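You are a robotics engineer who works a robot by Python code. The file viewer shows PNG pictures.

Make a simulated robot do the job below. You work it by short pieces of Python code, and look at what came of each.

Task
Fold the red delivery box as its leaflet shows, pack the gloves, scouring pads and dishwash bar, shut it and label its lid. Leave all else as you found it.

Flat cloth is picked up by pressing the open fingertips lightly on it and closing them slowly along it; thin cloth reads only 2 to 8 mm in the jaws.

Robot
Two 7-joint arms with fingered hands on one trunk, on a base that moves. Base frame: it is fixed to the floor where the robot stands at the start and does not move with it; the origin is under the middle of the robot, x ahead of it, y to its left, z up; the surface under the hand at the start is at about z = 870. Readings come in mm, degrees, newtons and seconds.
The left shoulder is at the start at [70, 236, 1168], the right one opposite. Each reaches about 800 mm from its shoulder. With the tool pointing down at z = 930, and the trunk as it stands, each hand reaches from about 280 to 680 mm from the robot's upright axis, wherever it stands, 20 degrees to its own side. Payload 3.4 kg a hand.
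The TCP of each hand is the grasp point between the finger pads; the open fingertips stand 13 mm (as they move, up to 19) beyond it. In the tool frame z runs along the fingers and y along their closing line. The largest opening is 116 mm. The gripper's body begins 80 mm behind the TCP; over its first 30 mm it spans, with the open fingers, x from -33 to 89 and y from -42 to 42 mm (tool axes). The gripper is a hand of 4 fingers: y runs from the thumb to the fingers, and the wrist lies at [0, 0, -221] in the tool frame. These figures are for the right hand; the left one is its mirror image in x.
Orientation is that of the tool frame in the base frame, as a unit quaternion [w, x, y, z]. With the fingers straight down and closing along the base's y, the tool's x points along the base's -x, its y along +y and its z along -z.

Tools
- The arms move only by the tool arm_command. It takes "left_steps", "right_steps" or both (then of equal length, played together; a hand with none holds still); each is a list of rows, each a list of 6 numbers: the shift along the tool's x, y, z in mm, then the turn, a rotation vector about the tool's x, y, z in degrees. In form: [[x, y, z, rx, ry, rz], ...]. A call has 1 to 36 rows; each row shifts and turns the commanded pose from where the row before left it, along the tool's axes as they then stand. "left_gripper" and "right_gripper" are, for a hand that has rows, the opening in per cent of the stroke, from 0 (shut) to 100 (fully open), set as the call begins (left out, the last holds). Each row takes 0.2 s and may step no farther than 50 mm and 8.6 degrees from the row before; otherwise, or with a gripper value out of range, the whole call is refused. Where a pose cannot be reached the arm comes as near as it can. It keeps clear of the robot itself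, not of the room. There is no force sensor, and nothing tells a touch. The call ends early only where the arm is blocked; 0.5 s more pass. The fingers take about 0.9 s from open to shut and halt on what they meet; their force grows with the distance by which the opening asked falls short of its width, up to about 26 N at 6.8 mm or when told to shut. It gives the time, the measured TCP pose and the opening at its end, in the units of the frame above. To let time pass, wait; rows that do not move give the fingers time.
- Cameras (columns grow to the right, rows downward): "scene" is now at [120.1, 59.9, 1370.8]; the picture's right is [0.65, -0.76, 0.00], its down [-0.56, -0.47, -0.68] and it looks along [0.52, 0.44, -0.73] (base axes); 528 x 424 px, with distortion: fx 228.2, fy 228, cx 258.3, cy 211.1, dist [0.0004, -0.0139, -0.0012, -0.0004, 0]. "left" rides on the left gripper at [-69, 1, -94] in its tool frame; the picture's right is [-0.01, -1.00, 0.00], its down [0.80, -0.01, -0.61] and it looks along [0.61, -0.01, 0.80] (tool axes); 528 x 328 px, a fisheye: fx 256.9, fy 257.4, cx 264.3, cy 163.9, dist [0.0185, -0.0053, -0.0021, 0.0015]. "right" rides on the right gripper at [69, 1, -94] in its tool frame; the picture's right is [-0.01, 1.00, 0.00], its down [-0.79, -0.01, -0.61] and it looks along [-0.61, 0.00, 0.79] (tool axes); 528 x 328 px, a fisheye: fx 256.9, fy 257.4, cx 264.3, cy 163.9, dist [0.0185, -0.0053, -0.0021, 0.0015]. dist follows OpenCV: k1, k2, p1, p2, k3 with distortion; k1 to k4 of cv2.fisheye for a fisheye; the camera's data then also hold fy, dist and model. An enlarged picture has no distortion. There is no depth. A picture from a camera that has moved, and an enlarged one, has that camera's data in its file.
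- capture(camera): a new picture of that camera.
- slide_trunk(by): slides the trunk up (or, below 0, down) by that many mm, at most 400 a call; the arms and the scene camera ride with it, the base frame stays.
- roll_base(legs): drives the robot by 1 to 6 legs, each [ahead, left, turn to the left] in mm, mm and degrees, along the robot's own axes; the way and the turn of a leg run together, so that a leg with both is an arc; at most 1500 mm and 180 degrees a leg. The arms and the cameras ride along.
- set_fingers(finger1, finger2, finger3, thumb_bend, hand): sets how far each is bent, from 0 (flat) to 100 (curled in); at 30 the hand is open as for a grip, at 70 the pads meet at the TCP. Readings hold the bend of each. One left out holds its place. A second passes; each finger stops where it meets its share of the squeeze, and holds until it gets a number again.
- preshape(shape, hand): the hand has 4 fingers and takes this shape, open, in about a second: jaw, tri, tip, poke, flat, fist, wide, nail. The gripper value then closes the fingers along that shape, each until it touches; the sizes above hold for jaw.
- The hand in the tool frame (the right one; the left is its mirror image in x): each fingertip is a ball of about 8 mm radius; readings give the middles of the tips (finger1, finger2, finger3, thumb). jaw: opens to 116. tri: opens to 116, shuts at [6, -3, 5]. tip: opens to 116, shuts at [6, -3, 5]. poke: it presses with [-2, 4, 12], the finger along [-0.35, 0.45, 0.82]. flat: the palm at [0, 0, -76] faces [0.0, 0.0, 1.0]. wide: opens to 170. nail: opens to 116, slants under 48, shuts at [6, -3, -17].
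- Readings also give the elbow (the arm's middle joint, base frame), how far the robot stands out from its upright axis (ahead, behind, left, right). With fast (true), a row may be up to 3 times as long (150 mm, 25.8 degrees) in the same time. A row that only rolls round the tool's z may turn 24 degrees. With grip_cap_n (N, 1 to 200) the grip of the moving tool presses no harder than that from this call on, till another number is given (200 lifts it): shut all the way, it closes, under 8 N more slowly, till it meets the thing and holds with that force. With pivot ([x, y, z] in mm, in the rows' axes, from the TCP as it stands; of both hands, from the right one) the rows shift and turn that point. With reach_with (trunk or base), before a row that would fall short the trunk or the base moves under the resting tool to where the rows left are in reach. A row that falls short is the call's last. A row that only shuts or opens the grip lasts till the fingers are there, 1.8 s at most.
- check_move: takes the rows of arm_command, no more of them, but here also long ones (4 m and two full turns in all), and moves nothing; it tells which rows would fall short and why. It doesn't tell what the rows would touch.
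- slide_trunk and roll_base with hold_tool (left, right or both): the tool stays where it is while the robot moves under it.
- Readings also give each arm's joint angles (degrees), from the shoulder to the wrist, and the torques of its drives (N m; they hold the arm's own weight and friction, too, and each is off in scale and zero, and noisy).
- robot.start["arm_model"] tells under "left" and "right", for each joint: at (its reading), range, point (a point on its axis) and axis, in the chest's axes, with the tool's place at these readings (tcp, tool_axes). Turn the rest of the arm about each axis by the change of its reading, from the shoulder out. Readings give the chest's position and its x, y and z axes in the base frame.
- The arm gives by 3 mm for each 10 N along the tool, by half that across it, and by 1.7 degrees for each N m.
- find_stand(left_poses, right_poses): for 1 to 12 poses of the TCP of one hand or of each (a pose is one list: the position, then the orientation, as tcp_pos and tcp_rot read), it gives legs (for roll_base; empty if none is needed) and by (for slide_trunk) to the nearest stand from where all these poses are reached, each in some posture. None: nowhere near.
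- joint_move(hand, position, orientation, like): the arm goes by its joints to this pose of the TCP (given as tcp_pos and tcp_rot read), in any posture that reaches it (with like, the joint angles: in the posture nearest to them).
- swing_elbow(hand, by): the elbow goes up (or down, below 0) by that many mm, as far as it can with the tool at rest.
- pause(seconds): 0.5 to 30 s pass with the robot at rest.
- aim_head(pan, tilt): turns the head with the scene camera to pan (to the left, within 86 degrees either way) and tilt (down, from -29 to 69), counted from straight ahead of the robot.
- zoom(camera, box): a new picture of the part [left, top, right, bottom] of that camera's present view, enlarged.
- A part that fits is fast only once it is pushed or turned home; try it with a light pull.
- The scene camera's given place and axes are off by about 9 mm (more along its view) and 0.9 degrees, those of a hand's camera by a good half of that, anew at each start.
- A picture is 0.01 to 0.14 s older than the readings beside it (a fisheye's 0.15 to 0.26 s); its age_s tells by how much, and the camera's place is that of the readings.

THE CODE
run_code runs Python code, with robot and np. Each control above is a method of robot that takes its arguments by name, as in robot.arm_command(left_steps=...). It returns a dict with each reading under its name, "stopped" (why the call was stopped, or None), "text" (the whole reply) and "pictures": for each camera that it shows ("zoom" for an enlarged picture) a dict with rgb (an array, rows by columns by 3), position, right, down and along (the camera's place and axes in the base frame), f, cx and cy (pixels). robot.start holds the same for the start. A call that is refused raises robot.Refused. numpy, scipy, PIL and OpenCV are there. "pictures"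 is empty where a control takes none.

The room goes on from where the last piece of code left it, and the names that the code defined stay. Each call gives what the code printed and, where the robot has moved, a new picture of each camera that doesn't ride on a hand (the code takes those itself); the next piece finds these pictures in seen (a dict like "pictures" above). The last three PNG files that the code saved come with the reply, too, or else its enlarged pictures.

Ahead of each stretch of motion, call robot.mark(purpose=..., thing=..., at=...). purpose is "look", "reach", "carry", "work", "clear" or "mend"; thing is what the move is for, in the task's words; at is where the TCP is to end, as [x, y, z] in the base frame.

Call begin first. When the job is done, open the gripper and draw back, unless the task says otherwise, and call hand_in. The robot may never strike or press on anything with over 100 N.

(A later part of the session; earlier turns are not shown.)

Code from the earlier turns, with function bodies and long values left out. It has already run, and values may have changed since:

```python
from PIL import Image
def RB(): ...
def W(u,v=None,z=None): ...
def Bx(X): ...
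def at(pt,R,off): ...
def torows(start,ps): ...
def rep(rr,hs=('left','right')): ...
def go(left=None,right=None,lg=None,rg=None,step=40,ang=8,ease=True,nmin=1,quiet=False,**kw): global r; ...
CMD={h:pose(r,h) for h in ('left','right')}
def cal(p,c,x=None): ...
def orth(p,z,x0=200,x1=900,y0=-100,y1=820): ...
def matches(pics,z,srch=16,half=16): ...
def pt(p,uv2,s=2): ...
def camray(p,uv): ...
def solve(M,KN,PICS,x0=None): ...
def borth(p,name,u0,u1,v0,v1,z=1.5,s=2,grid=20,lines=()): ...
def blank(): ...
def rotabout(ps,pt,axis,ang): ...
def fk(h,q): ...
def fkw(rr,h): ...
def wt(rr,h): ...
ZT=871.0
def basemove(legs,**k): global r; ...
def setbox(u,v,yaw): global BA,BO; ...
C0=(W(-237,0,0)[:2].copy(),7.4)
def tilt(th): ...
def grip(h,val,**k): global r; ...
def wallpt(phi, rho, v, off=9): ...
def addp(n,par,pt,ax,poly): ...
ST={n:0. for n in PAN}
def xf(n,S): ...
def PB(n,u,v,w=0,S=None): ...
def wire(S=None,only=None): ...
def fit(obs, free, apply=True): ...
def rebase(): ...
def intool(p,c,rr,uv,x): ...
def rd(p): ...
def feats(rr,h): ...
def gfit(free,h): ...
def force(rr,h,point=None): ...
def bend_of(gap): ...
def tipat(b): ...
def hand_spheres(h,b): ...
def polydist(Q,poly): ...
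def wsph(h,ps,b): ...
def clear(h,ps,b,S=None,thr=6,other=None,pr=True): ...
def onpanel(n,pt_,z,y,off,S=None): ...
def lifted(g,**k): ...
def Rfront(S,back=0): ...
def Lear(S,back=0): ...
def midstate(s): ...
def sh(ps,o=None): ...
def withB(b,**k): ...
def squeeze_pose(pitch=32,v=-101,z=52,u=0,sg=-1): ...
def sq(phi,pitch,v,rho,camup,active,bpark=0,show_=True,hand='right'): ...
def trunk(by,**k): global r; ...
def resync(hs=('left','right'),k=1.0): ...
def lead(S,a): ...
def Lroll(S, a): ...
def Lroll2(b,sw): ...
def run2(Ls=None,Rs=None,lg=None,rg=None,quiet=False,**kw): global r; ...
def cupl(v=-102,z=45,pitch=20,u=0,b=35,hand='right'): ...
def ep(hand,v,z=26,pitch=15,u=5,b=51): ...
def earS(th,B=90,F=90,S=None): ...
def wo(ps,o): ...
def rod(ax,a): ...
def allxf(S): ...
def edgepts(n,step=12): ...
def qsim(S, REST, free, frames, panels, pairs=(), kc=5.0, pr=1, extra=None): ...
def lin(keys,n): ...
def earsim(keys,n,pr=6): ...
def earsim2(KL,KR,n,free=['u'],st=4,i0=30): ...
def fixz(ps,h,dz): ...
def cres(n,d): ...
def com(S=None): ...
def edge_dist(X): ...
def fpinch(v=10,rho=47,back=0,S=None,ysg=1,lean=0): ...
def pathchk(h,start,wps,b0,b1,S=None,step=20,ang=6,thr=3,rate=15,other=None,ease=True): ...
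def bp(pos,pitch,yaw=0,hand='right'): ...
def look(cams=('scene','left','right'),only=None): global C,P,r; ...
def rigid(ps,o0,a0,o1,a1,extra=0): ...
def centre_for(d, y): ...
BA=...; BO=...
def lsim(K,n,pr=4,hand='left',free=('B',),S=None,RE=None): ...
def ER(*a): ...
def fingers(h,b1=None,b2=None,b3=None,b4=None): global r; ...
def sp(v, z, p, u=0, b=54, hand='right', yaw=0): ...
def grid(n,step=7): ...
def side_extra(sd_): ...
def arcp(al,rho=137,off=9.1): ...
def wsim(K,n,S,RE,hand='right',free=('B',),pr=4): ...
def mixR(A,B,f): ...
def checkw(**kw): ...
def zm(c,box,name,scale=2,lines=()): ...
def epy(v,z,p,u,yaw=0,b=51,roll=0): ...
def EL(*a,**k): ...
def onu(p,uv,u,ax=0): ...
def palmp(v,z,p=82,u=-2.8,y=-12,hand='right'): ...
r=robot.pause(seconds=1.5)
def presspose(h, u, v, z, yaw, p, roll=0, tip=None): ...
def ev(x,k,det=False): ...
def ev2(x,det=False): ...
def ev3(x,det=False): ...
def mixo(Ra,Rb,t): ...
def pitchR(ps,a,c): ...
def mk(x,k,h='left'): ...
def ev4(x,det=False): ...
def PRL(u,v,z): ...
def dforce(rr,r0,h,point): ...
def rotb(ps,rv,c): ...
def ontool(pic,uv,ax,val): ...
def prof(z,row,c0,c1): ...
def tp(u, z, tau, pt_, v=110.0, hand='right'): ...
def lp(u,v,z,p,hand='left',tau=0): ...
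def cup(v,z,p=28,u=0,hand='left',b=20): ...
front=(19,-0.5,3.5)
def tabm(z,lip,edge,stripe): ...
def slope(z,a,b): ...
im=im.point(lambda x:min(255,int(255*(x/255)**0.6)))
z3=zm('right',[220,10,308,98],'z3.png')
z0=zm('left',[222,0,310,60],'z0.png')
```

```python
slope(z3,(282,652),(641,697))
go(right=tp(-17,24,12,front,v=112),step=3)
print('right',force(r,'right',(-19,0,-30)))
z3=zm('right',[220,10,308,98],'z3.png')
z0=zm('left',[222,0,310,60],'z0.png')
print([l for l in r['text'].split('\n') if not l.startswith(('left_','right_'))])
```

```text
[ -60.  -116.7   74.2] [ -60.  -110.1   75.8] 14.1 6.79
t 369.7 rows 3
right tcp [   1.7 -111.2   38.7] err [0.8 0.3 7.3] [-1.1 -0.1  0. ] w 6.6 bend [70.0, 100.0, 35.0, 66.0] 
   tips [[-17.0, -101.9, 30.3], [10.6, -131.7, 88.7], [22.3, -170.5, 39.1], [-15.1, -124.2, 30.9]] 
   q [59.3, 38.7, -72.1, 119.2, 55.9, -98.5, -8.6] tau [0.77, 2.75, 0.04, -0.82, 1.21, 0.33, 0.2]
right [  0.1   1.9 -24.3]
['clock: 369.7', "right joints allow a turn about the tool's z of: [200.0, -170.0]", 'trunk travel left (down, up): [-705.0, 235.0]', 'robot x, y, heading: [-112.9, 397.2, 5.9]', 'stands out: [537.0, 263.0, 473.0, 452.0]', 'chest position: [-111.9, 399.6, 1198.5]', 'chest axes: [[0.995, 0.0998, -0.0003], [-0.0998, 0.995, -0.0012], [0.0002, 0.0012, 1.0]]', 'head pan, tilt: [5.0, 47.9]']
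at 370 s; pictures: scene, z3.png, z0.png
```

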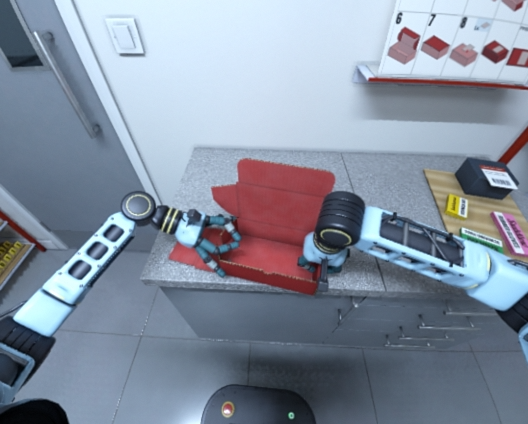

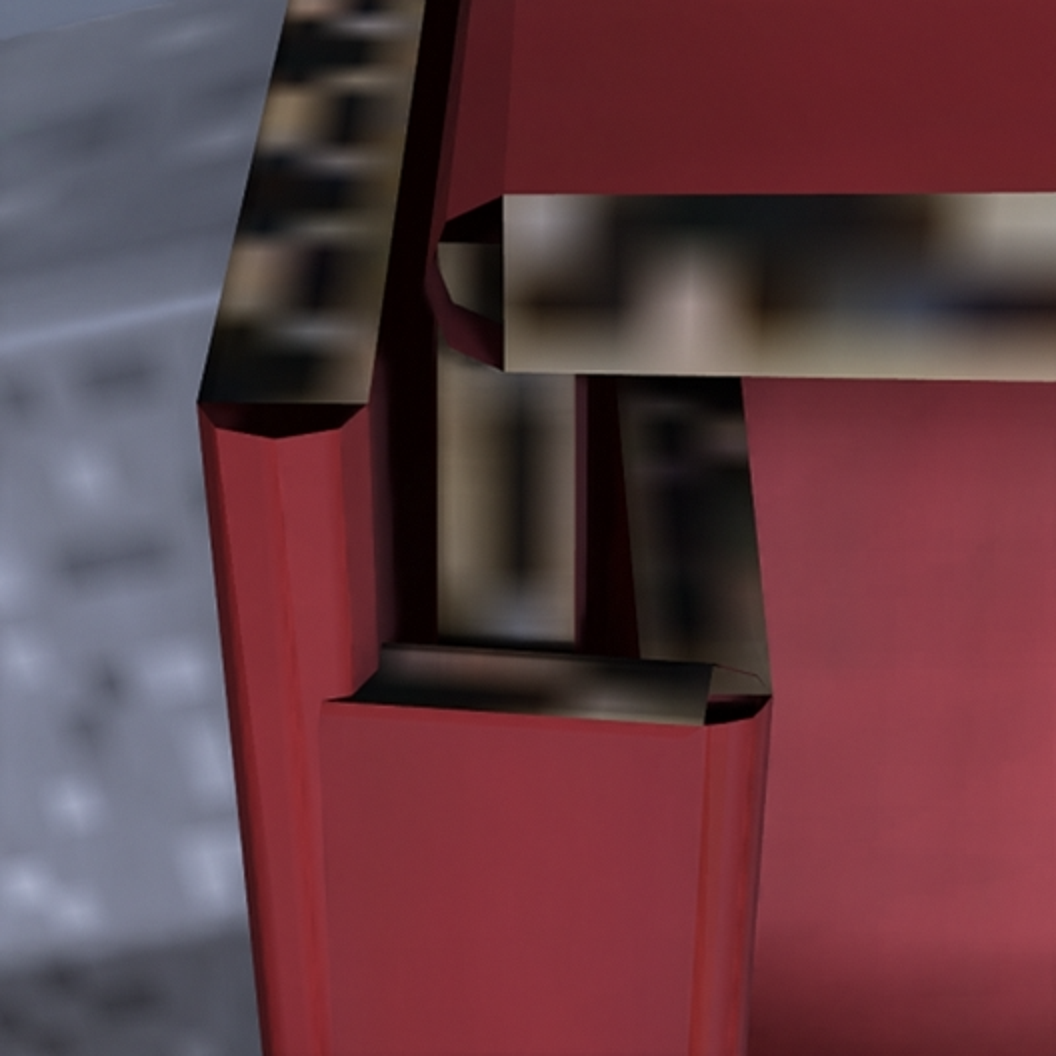

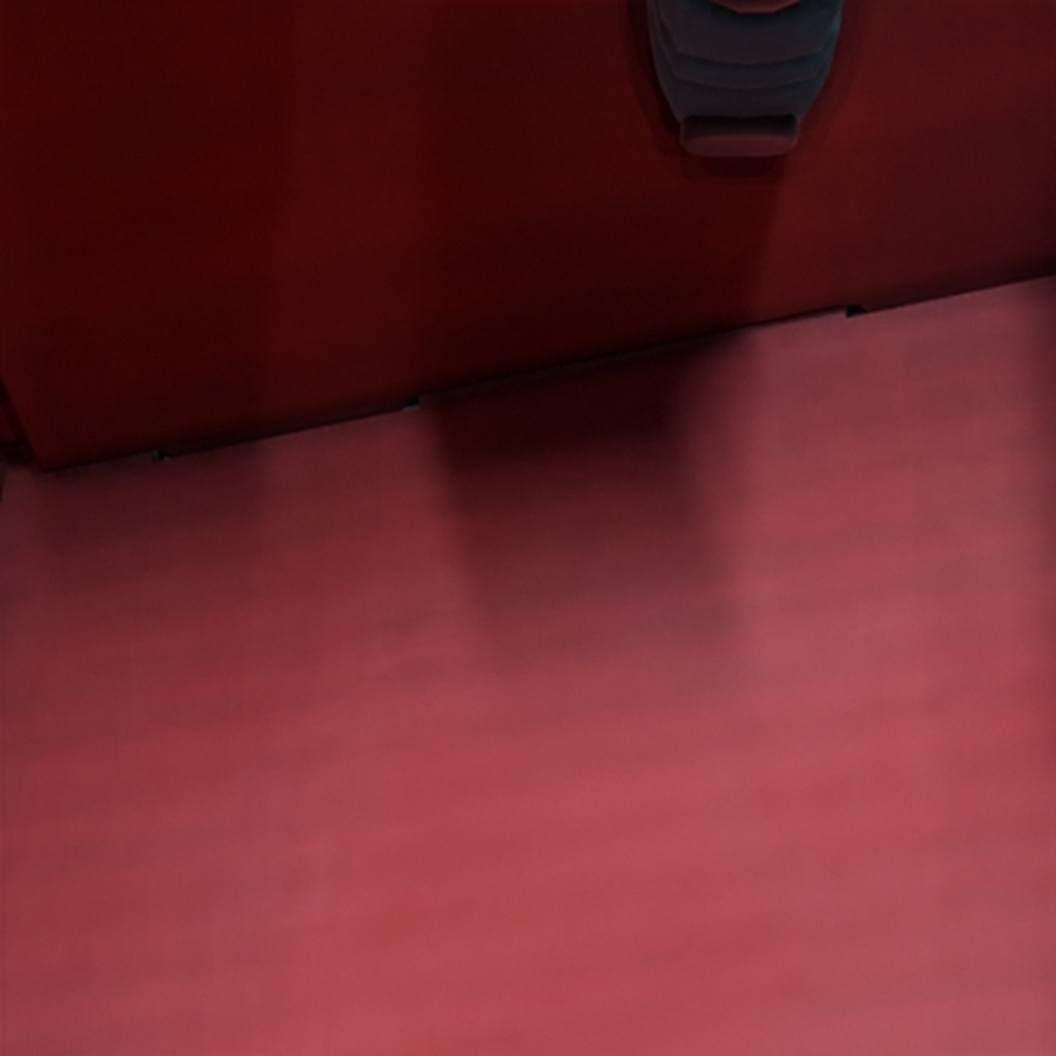

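```python
slope(z3,(325,701),(705,724))
zs=zm('scene',[160,135,365,300],'zs.png',lines=wire(dict(ST,F=87,B=88),only=['base','F','B','lid','tuck','oL','iL']))
rep(r)
```

```text
[ -60.  -114.8   75.5] [ -60.  -108.3   76.3] 7.8 6.52
left tcp [-3.5 95.3 58.5] err [-3.1  0.4 -0.8] [ 0.  -0.4  0.4] w 1.7 bend [70.0, 21.0, 20.0, 69.0] 
   tips [[2.1, 83.3, 74.4], [73.5, 104.6, 60.3], [-72.4, 102.5, 23.6], [-13.7, 83.2, 70.2]] 
   q [19.0, 38.3, -23.3, 98.7, 100.6, -74.9, 5.2] tau [7.02, 3.63, 3.57, 6.07, 0.83, 0.07, 0.08]
right tcp [   1.7 -111.2   38.7] err [0.8 0.3 7.3] [-1.1 -0.1  0. ] w 6.6 bend [70.0, 100.0, 35.0, 66.0] 
   tips [[-17.0, -101.9, 30.3], [10.6, -131.7, 88.7], [22.3, -170.5, 39.1], [-15.1, -124.2, 30.9]] 
   q [59.3, 38.7, -72.1, 119.2, 55.9, -98.5, -8.6] tau [0.77, 2.75, 0.04, -0.82, 1.21, 0.33, 0.2]
at 370 s; pictures: zs.png
```

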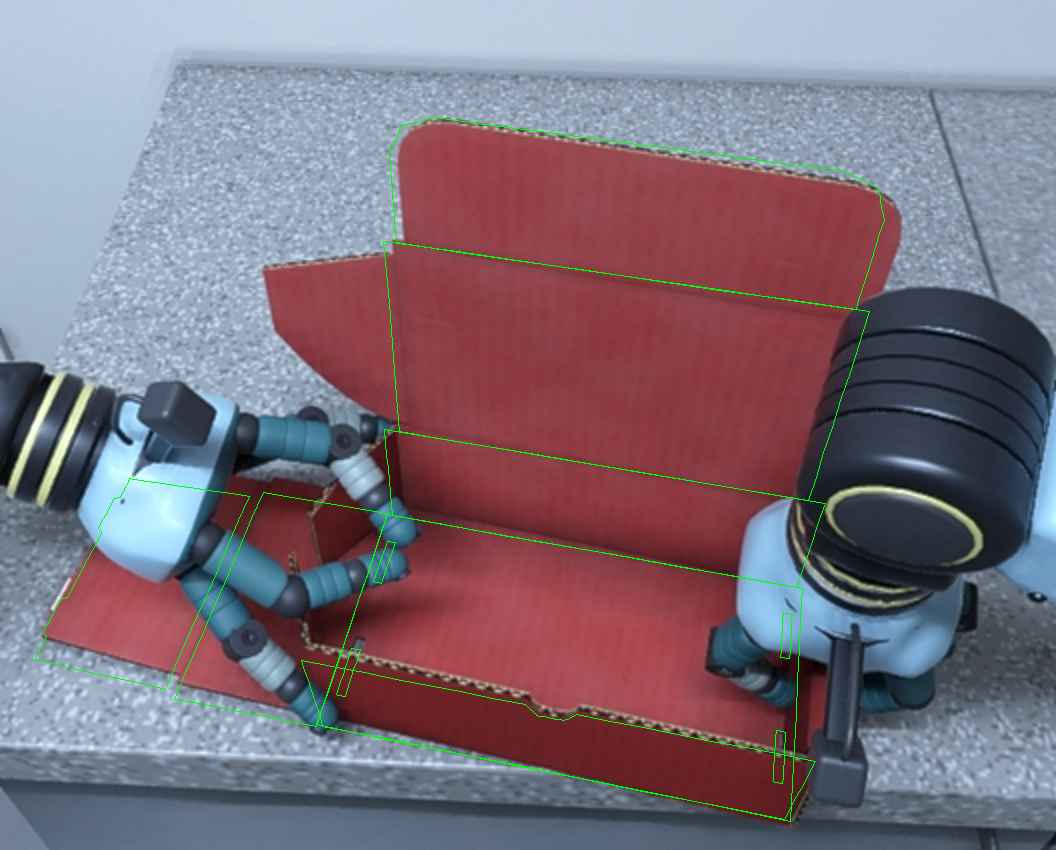

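```python
obs=[(zs,(793,824),2,'base',-63,-113),(zs,(44,637),2,'iL',-58,263),(zs,(181,684),2,'oL',-64,185.5),
     (zs,(309,646),2,'F',-135,110),(zs,(530,694),2,'F',-135,11),(zs,(578,709),2,'F',-135,-11),
     (zs,(394,243),2,'lid',259,102),(zs,(440,121),2,'tuck',324.5,77),(zs,(860,183),2,'tuck',324.5,-77),(zs,(265,269),2,'fL',229,164)]
ST.update(oL=0.5,sR=84,iR=96)
fit(obs,['u','v','yaw','F','B']); rebase()
def leftpath():
    P=[(300,-60,3,-39),(262,-75,3,-39),(246,-45,3,-39),(240,-20,3,-38),(222,28,5,-34),(190,42,3,-15),(160,50,0,-3),(146,54,0,0),(123,59,3,0),(124,61,25,0),(124,61,48,0),(124,61,70,0),(124,58,80,0),(123.5,55,90,0)]
    return [sp(v,z,p,u,54,'left') for v,z,p,u in P]
BO0,BA0=BO.copy(),BA
for dA,du in ((25,0),):
    BO=W(du,0,0)[:2]; BA=BA0+dA
    e=Bx([C0[0][0],C0[0][1],ZT]); a=np.radians(C0[1]-BA); print(BA,[round(float(e[0]-(v-e[1])*np.tan(a)),1) for v in (-110,0,110,245)],edge_dist(com()))
    LP=leftpath(); Rp=lp(0,-28,10.3,80,'right')
    Lt=rigid(CMD['left'],BO0,BA0,BO,BA); Rt=rigid(CMD['right'],BO0,BA0,BO,BA)
    o=robot.check_move(left_steps=torows(CMD['left'],[Lt,cup(200,110),sp(300,60,3,-39,54,'left')]+LP+[tp(-19,60,52,(-19,0,4),111,'left'),tp(-17,38,12,(-19,0,4),111,'left')])); print(o['text'])
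    o=robot.check_move(right_steps=torows(CMD['right'],[Rt,wo(Rt,[0,0,70]),wo(Rp,[0,0,90]),Rp])); print(o['text'])
    print([np.round(p[0]) for p in LP[:4]])
    BO,BA=BO0.copy(),BA0
```

```text
{'u': -1.0, 'v': -3.5, 'yaw': -0.5, 'F': 88.2, 'B': 89.6} res [0.6 0.8 0.5 0.6 0.8 1.1 0.4 2.1 1.7 1.2]
box [321.7 438.2] -3.3 counter edge u at v=-230,0,230: [-21.5, -64.9, -108.3]
21.715138898088654 [-93.9, -65.8, -37.7, -3.3] 80.05844196854108
every row is in reach
left fingertips at the last pose, as now bent (base frame): [[264.0, 527.0, 908.0], [323.0, 479.0, 920.0], [266.0, 618.0, 919.0], [259.0, 543.0, 908.0]]
every row is in reach
right fingertips at the last pose, as now bent (base frame): [[308.0, 419.0, 882.0], [357.0, 399.0, 927.0], [368.0, 370.0, 870.0], [317.0, 400.0, 879.0]]
[array([173., 706., 842.]), array([187., 670., 827.]), array([193., 655., 857.]), array([196., 650., 882.])]
at 370 s; pictures: scene
```

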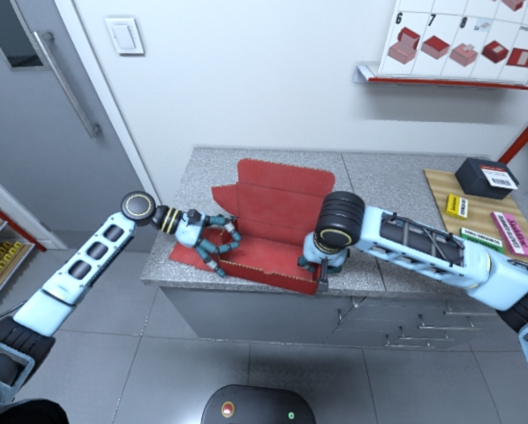

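```python
Rb=wo(CMD['right'],[0,0,8]); Lb=CMD['left']
As=[0,5,10,15,20,25]
Ls=[rotb(Lb,[0,0,a],[0,0,0]) for a in As]; Rs=[rotb(Rb,[0,0,a],[0,0,0]) for a in As]
robot.mark(purpose='work',thing='red box (turn it so the left side wall overhangs the edge)',at=[float(x) for x in Ls[-1][0]])
ss=[0,1.5,4.5,8.5,12.5,16.5,20.5,23.5,25]
run2([rotb(Lb,[0,0,a],[0,0,0]) for a in ss],[rotb(Rb,[0,0,a],[0,0,0]) for a in ss],quiet=True)
setbox(0,0,25); rep(r)
print('right',force(r,'right',(-19,0,-30)))
z0=zm('left',[222,0,310,60],'z0.png')
zs=zm('scene',[160,135,365,320],'zs.png',lines=wire(only=['base','F','B','lid','tuck','oL','iL']))
```

```text
left tcp [ -4.2 101.   60.4] err [-4.   2.6  1.1] [ 0.2 -0.3  0.7] w 1.7 bend [70.0, 21.0, 21.0, 69.0] 
   tips [[1.6, 89.0, 76.3], [72.7, 111.4, 62.2], [-72.0, 107.1, 26.2], [-14.2, 88.7, 72.0]] 
   q [-8.3, 49.0, -14.8, 127.8, 81.4, -45.0, 32.0] tau [4.54, 4.25, 2.95, 6.54, 0.57, 0.52, 0.0]
right tcp [   2.  -110.1   42.4] err [-0.8 -2.1  3. ] [-1.1  0.   0.2] w 6.9 bend [68.0, 100.0, 35.0, 68.0] 
   tips [[-15.4, -98.7, 33.9], [11.9, -128.2, 88.5], [23.4, -169.1, 42.8], [-15.0, -121.1, 35.2]] 
   q [62.9, 38.8, -72.2, 110.0, 60.6, -90.1, -40.7] tau [7.27, 0.71, 4.9, 0.96, 0.3, 1.04, 0.18]
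right [  4.5   4.7 -10.6]
at 373 s; pictures: scene, z0.png, zs.png
```

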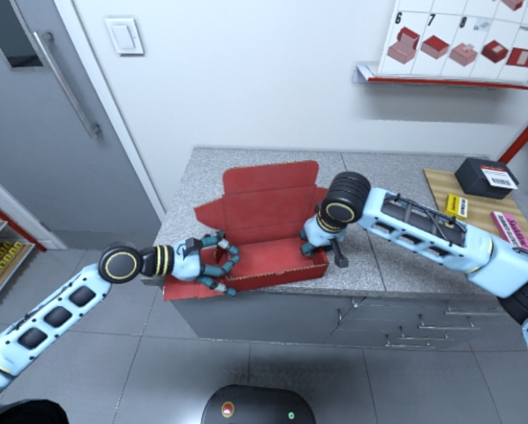

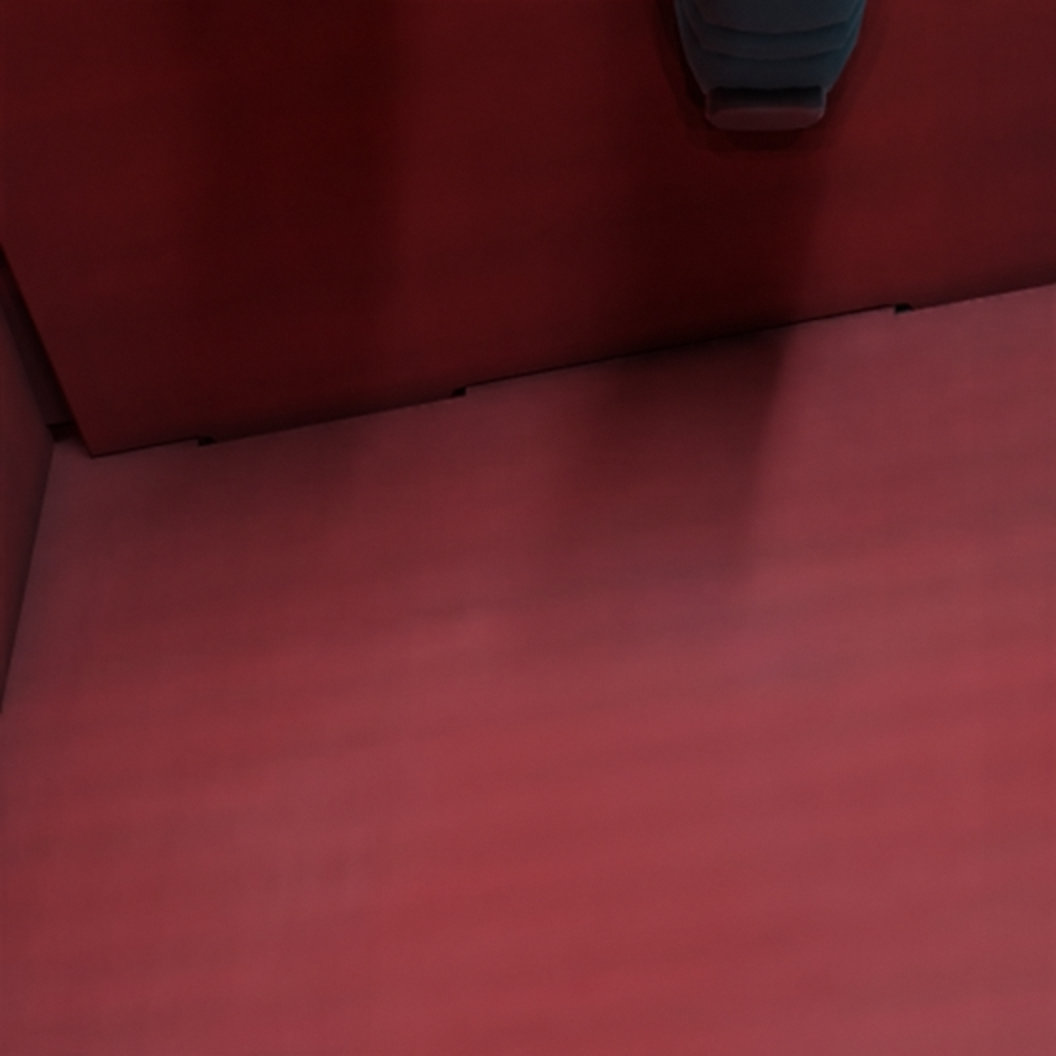

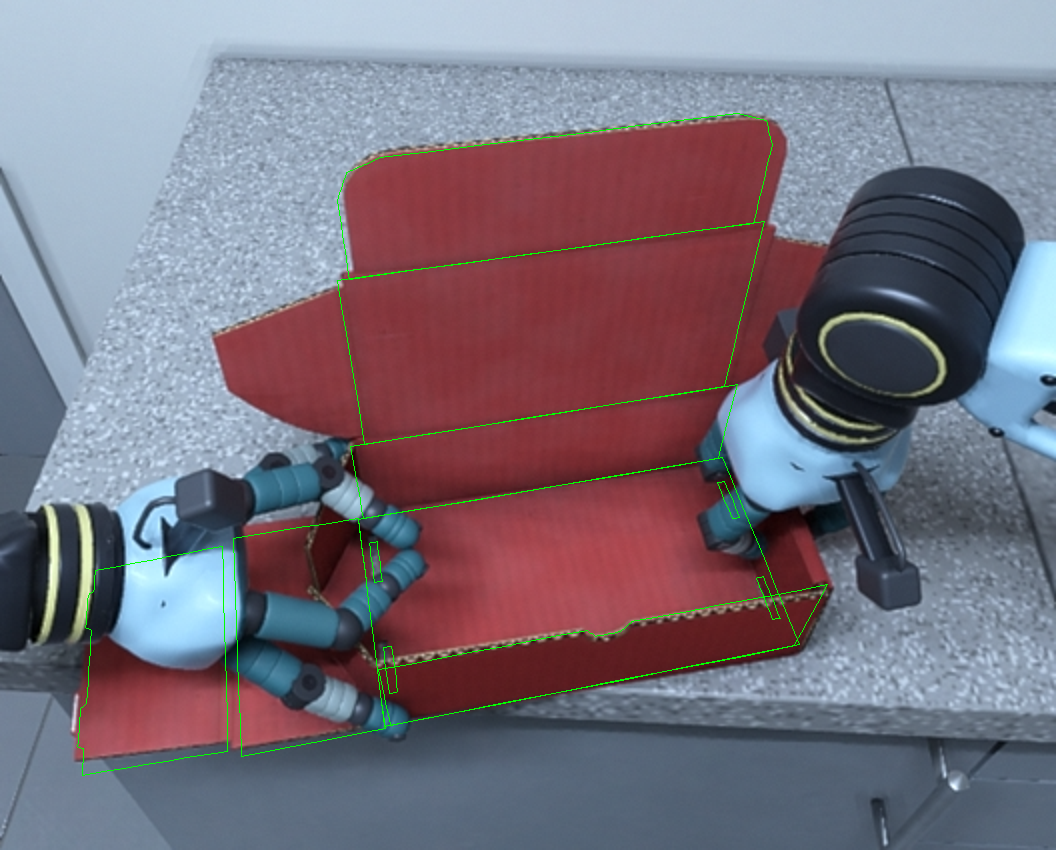

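```python
obs=[(zs,(801,651),2,'base',-63,-113),(zs,(77,760),2,'iL',-58,263),(zs,(237,747),2,'oL',-64,185.5),
     (zs,(380,663),2,'F',-135,110),(zs,(583,632),2,'F',-135,11),(zs,(631,623),2,'F',-135,-11),(zs,(828,590),2,'F',-135,-110),
     (zs,(341,274),2,'lid',259,102),(zs,(774,224),2,'lid',259,-102),(zs,(385,152),2,'tuck',324.5,77),(zs,(745,117),2,'tuck',324.5,-77),(zs,(213,335),2,'fL',229,164)]
fit(obs,['u','v','yaw','F','B']); rebase()
look(('left',),only=['base','F','B','eFL','eBL','oL'])
S1=dict(ST,eFL=60,eBL=58,F=85,B=85)
for v in (165,150,140):
    print(v); clear('left',cup(v,50,b=54),[88,54,54,54],S=S1,thr=8)
for v,e in ((90,125),(80,138),(72,147),(66,152)):
    print(v,e); clear('left',cup(v,50,b=54),[88,54,54,54],S=dict(S1,eFL=e,eBL=e),thr=6)
```

```text
{'u': -0.5, 'v': -0.8, 'yaw': -1.7, 'F': 88.2, 'B': 89.4} res [0.6 1.9 0.7 2.4 1.  0.7 0.7 0.6 1.1 0.3 0.7 1.9]
box [321.5 437.3] 20.0 counter edge u at v=-230,0,230: [-116.6, -65.1, -13.6]
165
left {}
150
left {'tip3/eFL': 7.5, 'tip4/eFL': 6.3, 'tip2/eBL': 5.7}
140
left {'tip3/eFL': -1.2, 'fin3/eFL': 4.6, 'tip4/eFL': 6.8, 'fin4/eFL': 6.9, 'tip2/eBL': -2.8, 'fin2/eBL': 2.9}
90 125
left {'tip3/eFL': -4.8, 'fin3/eFL': -1.9, 'tip2/eBL': -4.8, 'fin2/eBL': -1.9}
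80 138
left {'tip3/eFL': -2.3, 'fin3/eFL': -0.8, 'tip2/eBL': -2.3, 'fin2/eBL': -0.8}
72 147
left {'tip3/eFL': 0.5, 'fin3/eFL': 1.0, 'tip2/eBL': 0.5, 'fin2/eBL': 1.0}
66 152
left {'tip3/eFL': 2.1, 'fin3/eFL': 2.0, 'tip2/eBL': 2.1, 'fin2/eBL': 2.0}
at 373 s; pictures: left.png
```

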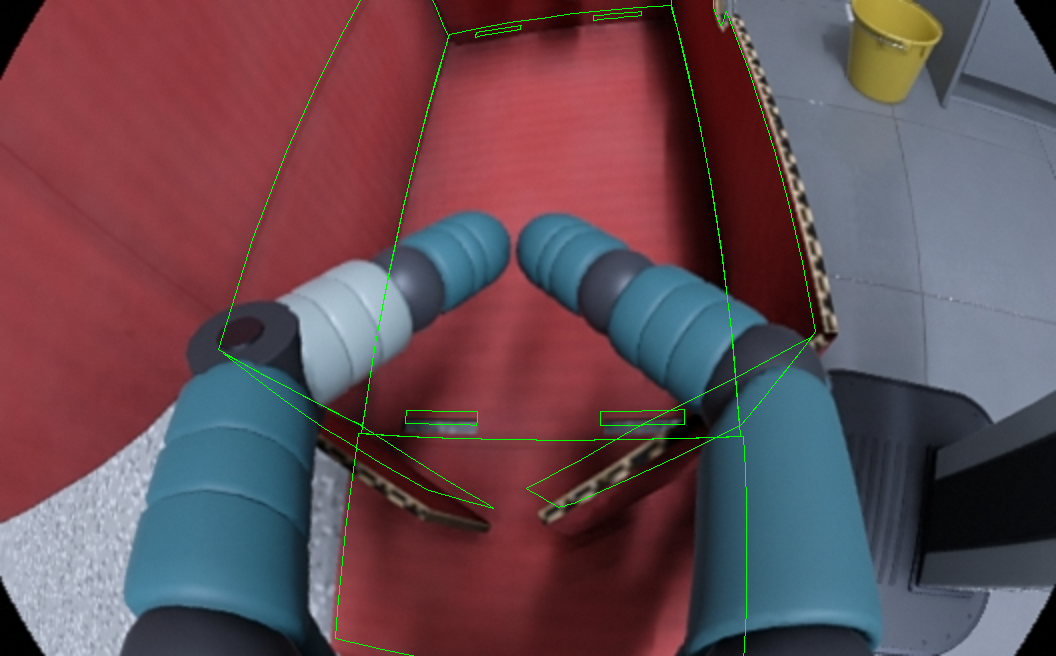

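```python
La=cup(160,52,u=4,b=54)
robot.mark(purpose='reach',thing='left ears of the red box',at=[float(x) for x in La[0]])
go(left=[wo(CMD['left'],RB()@np.array([0,25,2])),La],step=18,ang=5,quiet=True)
fingers('left',100,54,54,54)
look(('scene','left'),only=['base','F','B','eFL','eBL','oL'])
z0=zm('left',[222,0,310,60],'z0.png')
```

```text
t 375.5 None
left tcp [ -1.2 156.9  71.7] err [-5.2  1.4  0.6] [-0.  -0.5  0.7] w 10.4 bend [87.0, 42.0, 40.0, 55.0] 
   tips [[-20.2, 162.3, 96.7], [46.0, 158.8, 51.9], [-52.2, 157.1, 50.6], [-32.8, 143.8, 85.4]] 
   q [-11.1, 54.9, -4.4, 122.1, 103.1, -55.5, 28.3] tau [4.18, 7.64, 4.98, 4.59, 0.45, 0.22, 0.04]
at 376 s; pictures: scene, scene.png, left.png, z0.png
```

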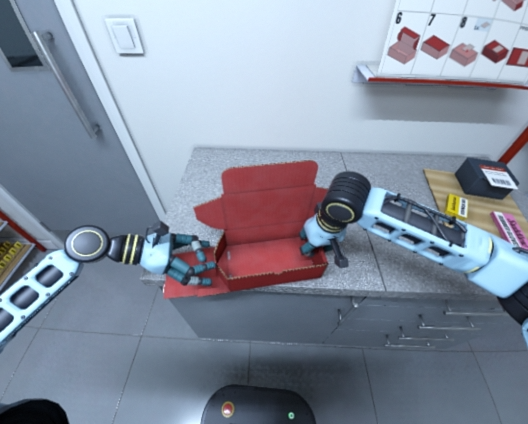

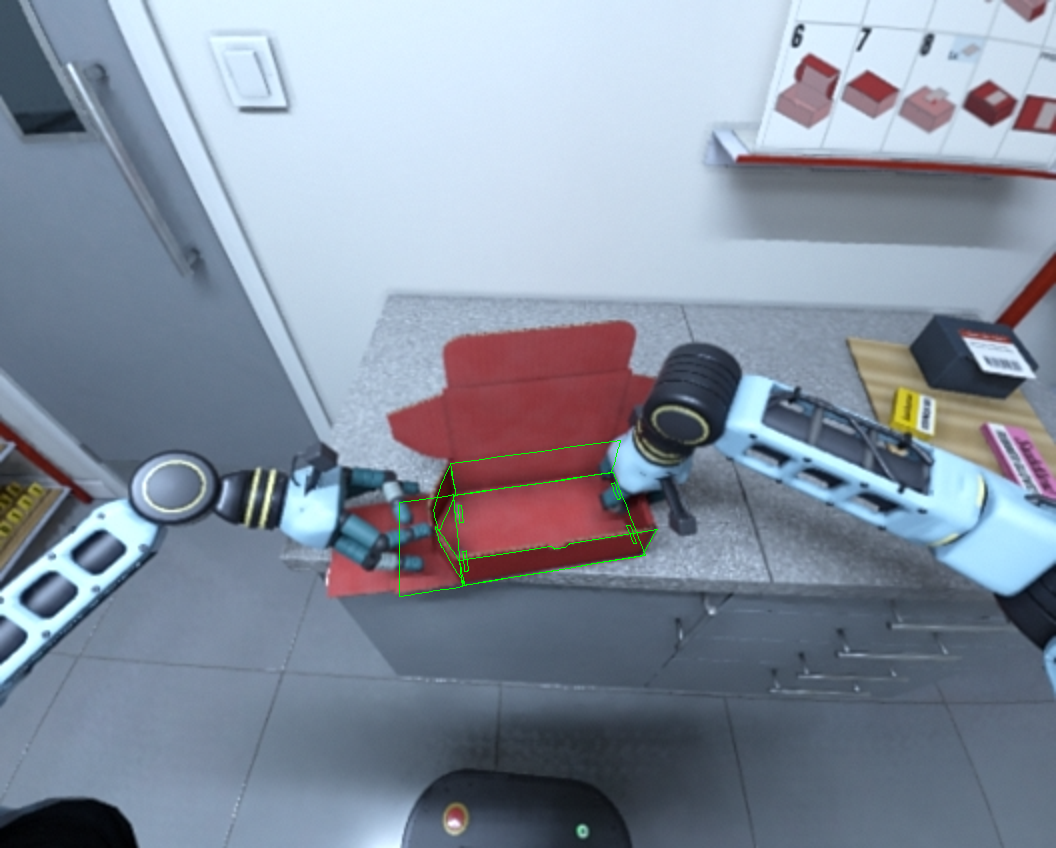

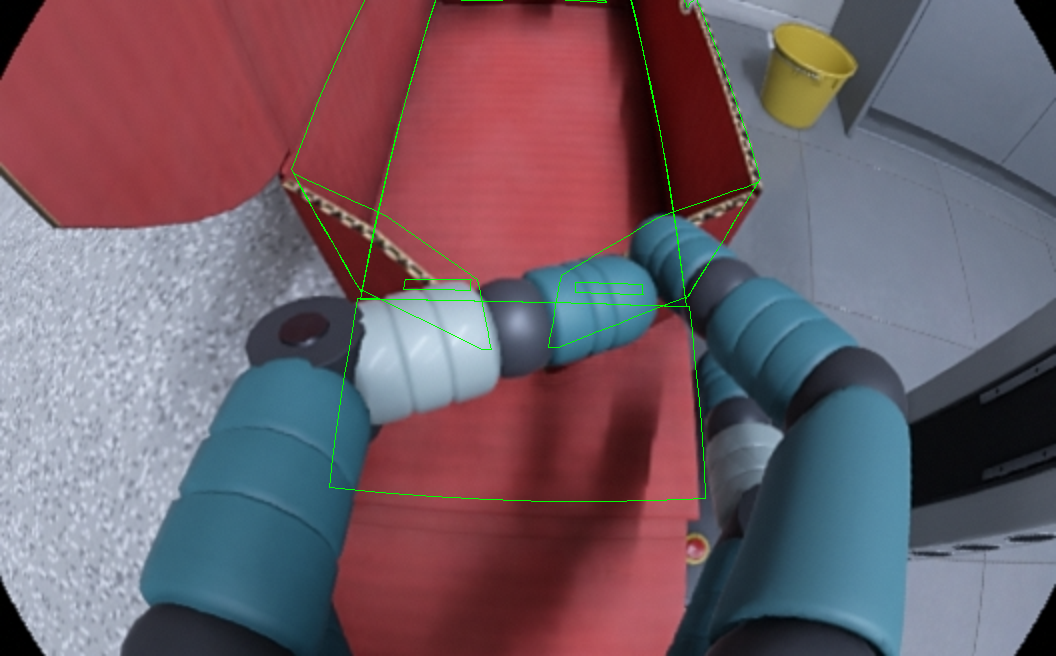

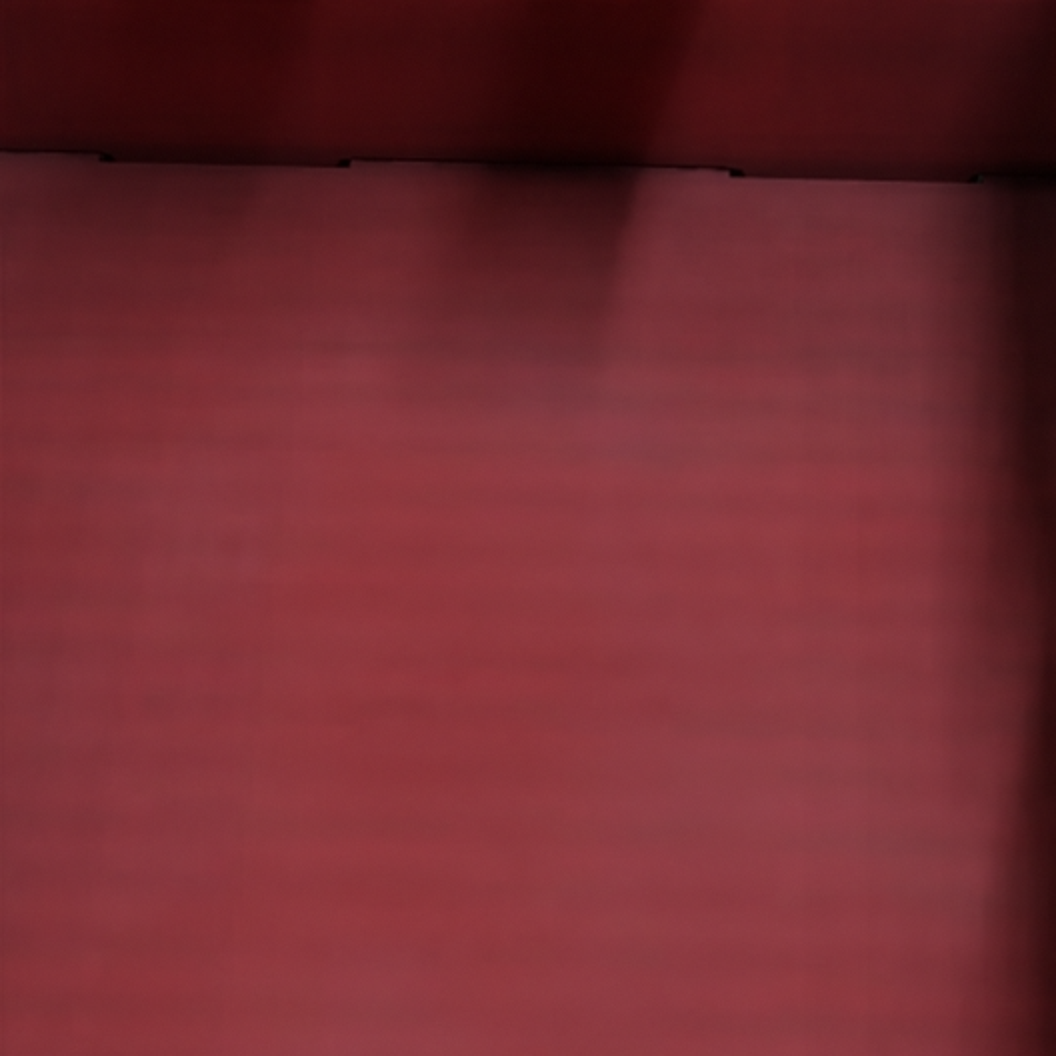

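```python
r0L=r
robot.mark(purpose='work',thing='left ears of the red box (fold in further)',at=[float(x) for x in cup(72,50,u=4,b=54)[0]])
go(left=cup(84,50,u=4,b=54),step=13)
print('left dF',dforce(r,r0L,'left',(19,0,5)),'right',force(r,'right',(-19,0,-30)))
look(('scene','left'),only=['base','F','B','oL'])
```

```text
t 377.6 rows 8
left tcp [ 0.1 81.  69.2] err [-3.9  1.5  0.1] [-0.  -0.5  0.7] w 32.3 bend [100.0, 54.0, 57.0, 55.0] 
   tips [[-22.1, 107.9, 105.3], [31.2, 86.0, 49.8], [-28.1, 86.4, 50.6], [-31.5, 68.0, 82.9]] 
   q [4.6, 46.8, -21.5, 121.2, 88.1, -53.3, 41.0] tau [5.61, 3.99, 3.88, 6.01, 0.41, 0.44, 0.06]
left dF [ 0.6 -6.8 -2.1] right [  2.    1.9 -11.3]
at 378 s; pictures: scene, scene.png, left.png
```

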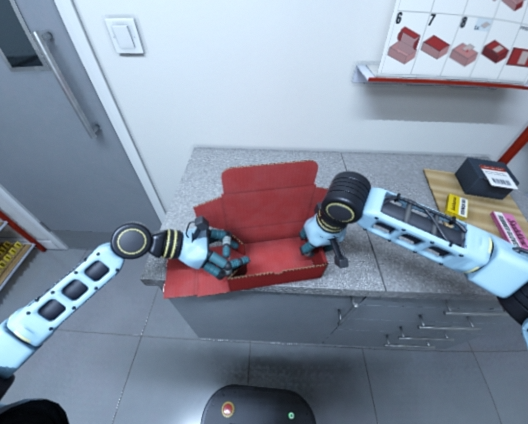

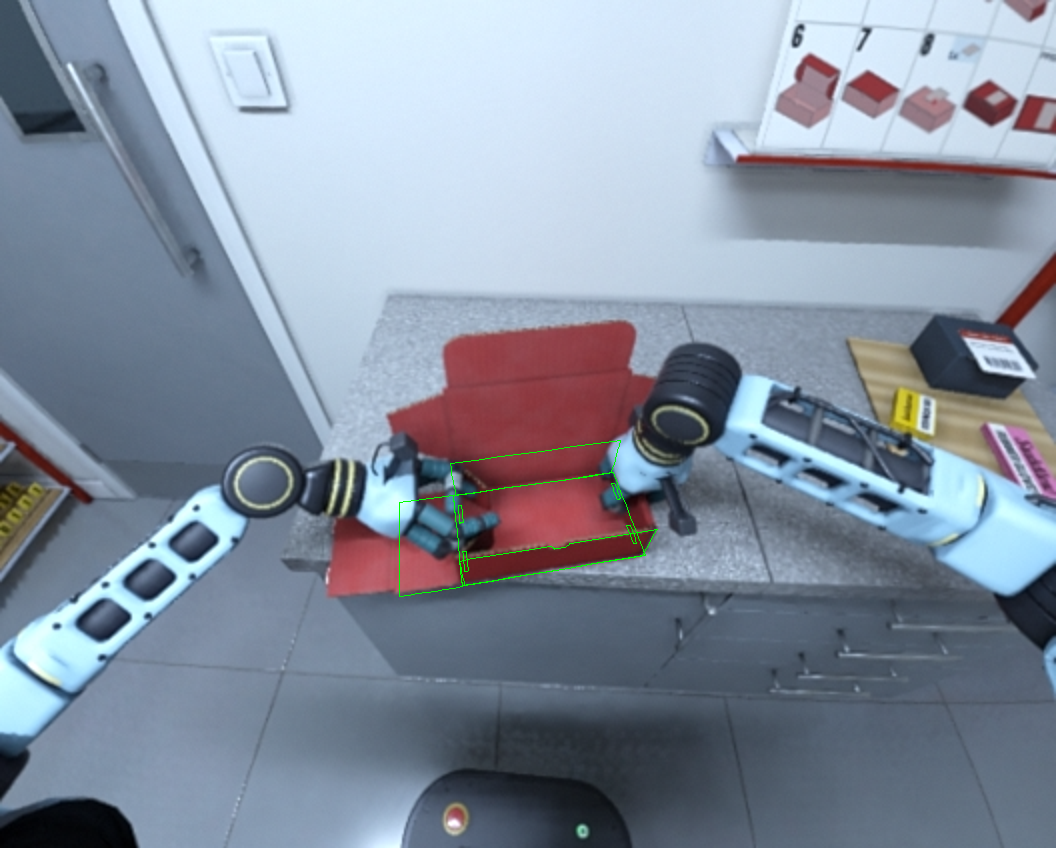

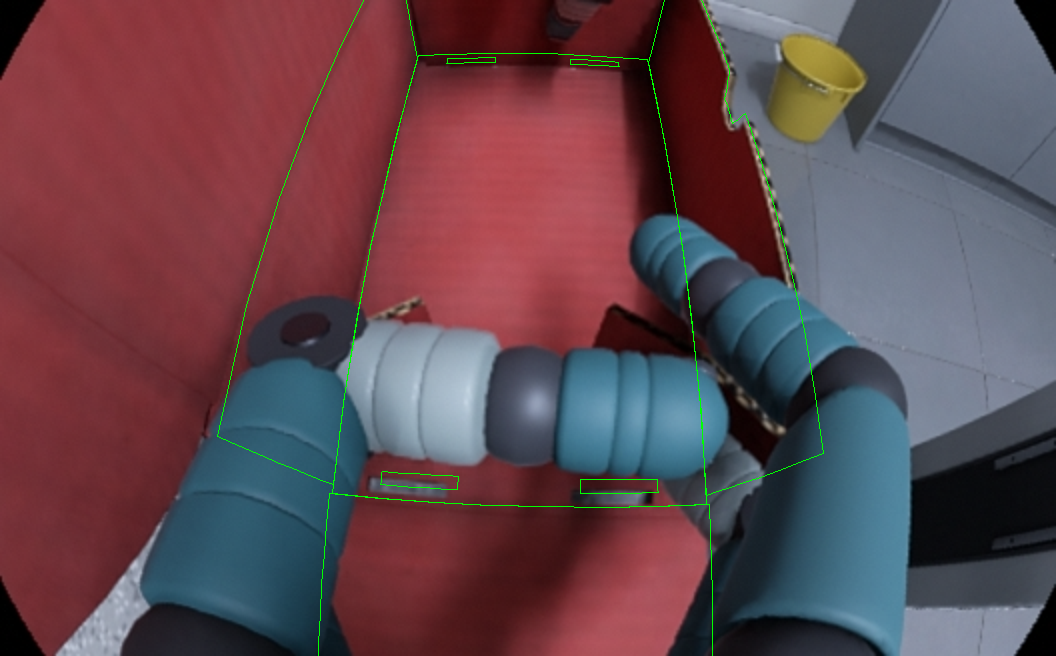

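```python
r1L=r
go(left=cup(73,50,u=6,b=54),step=6)
print('left dF',dforce(r,r1L,'left',(19,0,5)),'right',force(r,'right',(-19,0,-30)))
look(('left',),only=['base','F','B','oL'])
```

```text
t 378.5 rows 2
left tcp [ 2.8 69.4 70. ] err [-3.2  0.9  0.9] [-0.  -0.5  0.7] w 32.3 bend [100.0, 54.0, 57.0, 55.0] 
   tips [[-19.4, 96.3, 106.1], [33.9, 74.3, 50.6], [-25.4, 74.7, 51.4], [-28.9, 56.4, 83.7]] 
   q [6.7, 45.0, -23.5, 120.4, 86.0, -53.5, 42.5] tau [5.92, 4.02, 3.72, 5.58, 0.34, 0.52, 0.1]
left dF [ 0.6 -0.8 -0.7] right [  2.    1.9 -11.4]
at 379 s; pictures: scene, left.png
```

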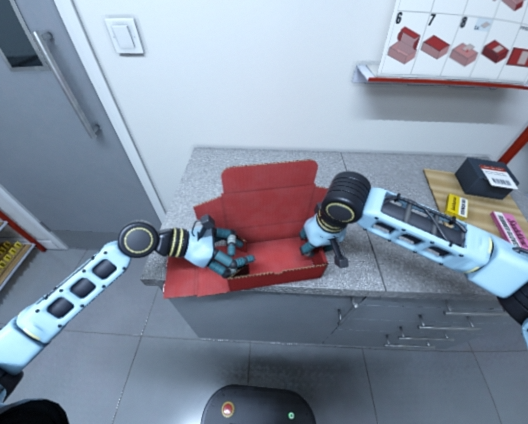

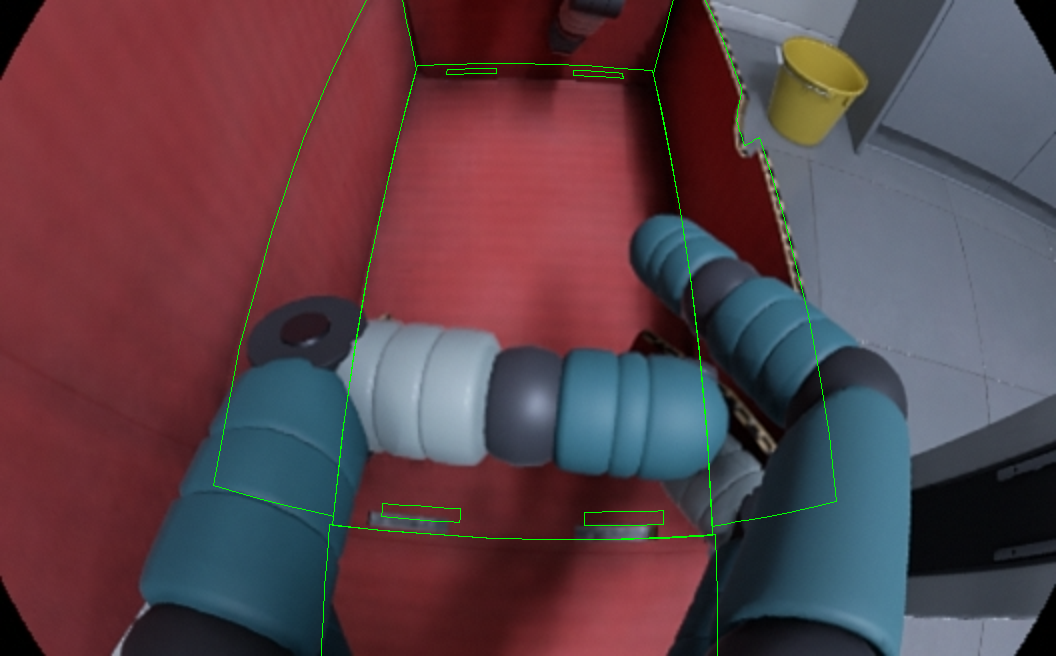

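```python
r1L=r
for v in (64,56):
    S1=dict(ST,u=2,eFL=155,eBL=155); clear('left',cup(v,50,u=2.5,b=54),[88,54,57,55],S=S1,thr=5)
go(left=cup(63,50,u=6,b=54),step=5)
print('left dF',dforce(r,r1L,'left',(19,0,5)),'right',force(r,'right',(-19,0,-30)))
look(('left',),only=['base','F','B','oL'])
```

```text
left {'fin2/B': 1.2, 'fin2/lid': 1.9, 'fin3/eFL': 2.7, 'tip2/eBL': 0.5, 'fin2/eBL': -1.5, 'fin2/fL': 1.7}
left {'fin2/B': 1.2, 'fin2/lid': 1.2, 'tip3/eFL': 4.3, 'fin3/eFL': -0.6, 'tip2/eBL': -2.0, 'fin2/eBL': -4.8, 'prox2/eBL': 3.0, 'fin2/fL': 2.0}
t 379.4 rows 2
left tcp [ 2.1 59.8 69. ] err [-3.9  1.3 -0.1] [-0.  -0.3  0.6] w 32.3 bend [100.0, 54.0, 57.0, 55.0] 
   tips [[-20.0, 86.7, 105.2], [33.4, 64.7, 49.8], [-26.2, 65.2, 50.5], [-29.6, 46.8, 82.8]] 
   q [8.4, 43.4, -25.3, 119.8, 84.2, -53.6, 43.9] tau [5.65, 3.07, 3.08, 5.67, 0.47, 0.42, 0.11]
left dF [-0.7 -1.9 -1. ] right [  2.1   2.  -11.4]
at 379 s; pictures: scene, left.png
```

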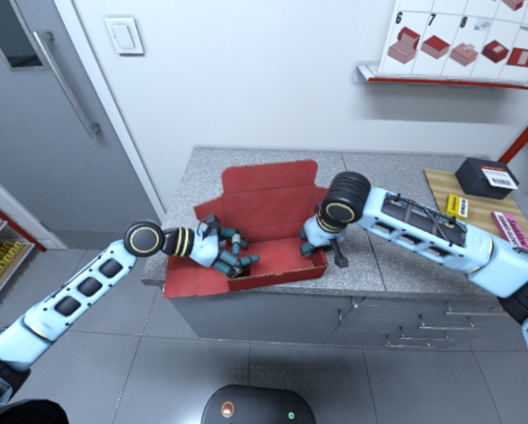

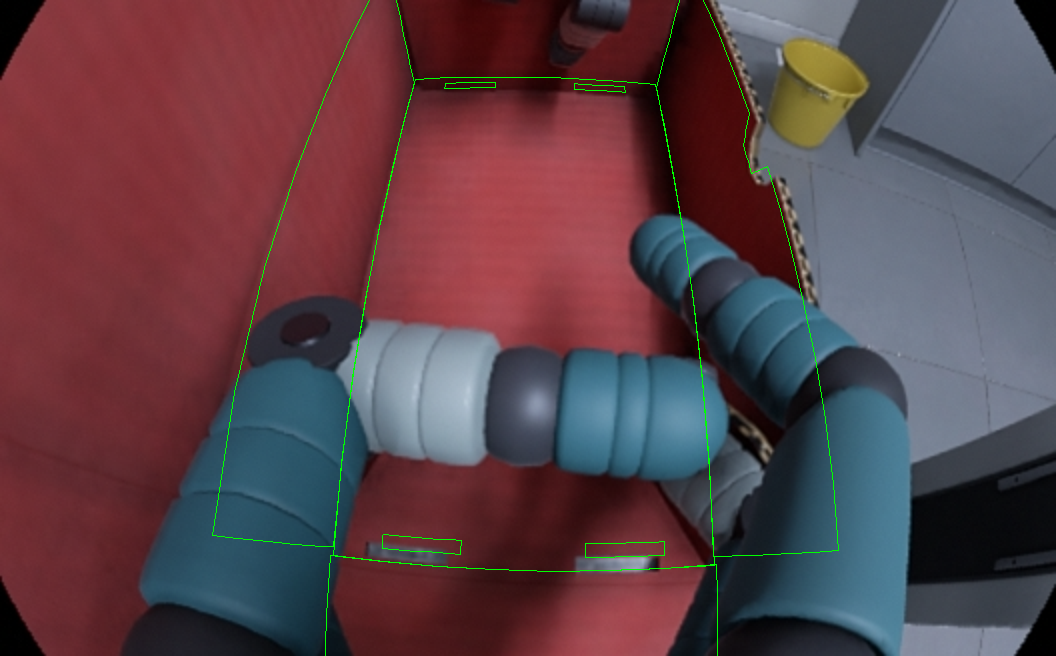

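```python
robot.mark(purpose='clear',thing='left ears of the red box',at=[float(x) for x in cup(175,62,u=0,b=54)[0]])
go(left=[cup(125,52,u=5,b=54),cup(175,62,u=0,b=54)],step=28)
look(('left',),only=['base','F','B','oL'])
z0=zm('left',[222,0,310,60],'z0.png')
zs=zm('scene',[160,135,365,320],'zs.png',lines=wire(dict(ST,eFL=75,eBL=75),only=['base','F','B','lid','tuck','oL','iL','eFL','eBL']))
```

```text
t 381.1 rows 5
left tcp [ -3.6 171.3  80.7] err [-3.6  0.9 -0.4] [-0.1 -0.4  0.6] w 32.3 bend [100.0, 54.0, 54.0, 54.0] 
   tips [[-25.7, 198.3, 116.8], [27.8, 176.2, 61.5], [-36.0, 176.4, 60.9], [-35.2, 158.4, 94.5]] 
   q [-16.1, 58.3, 1.0, 123.7, 107.5, -55.1, 26.5] tau [3.44, 8.74, 4.53, 4.82, 0.5, 0.27, 0.01]
at 381 s; pictures: scene, left.png, z0.png, zs.png
```

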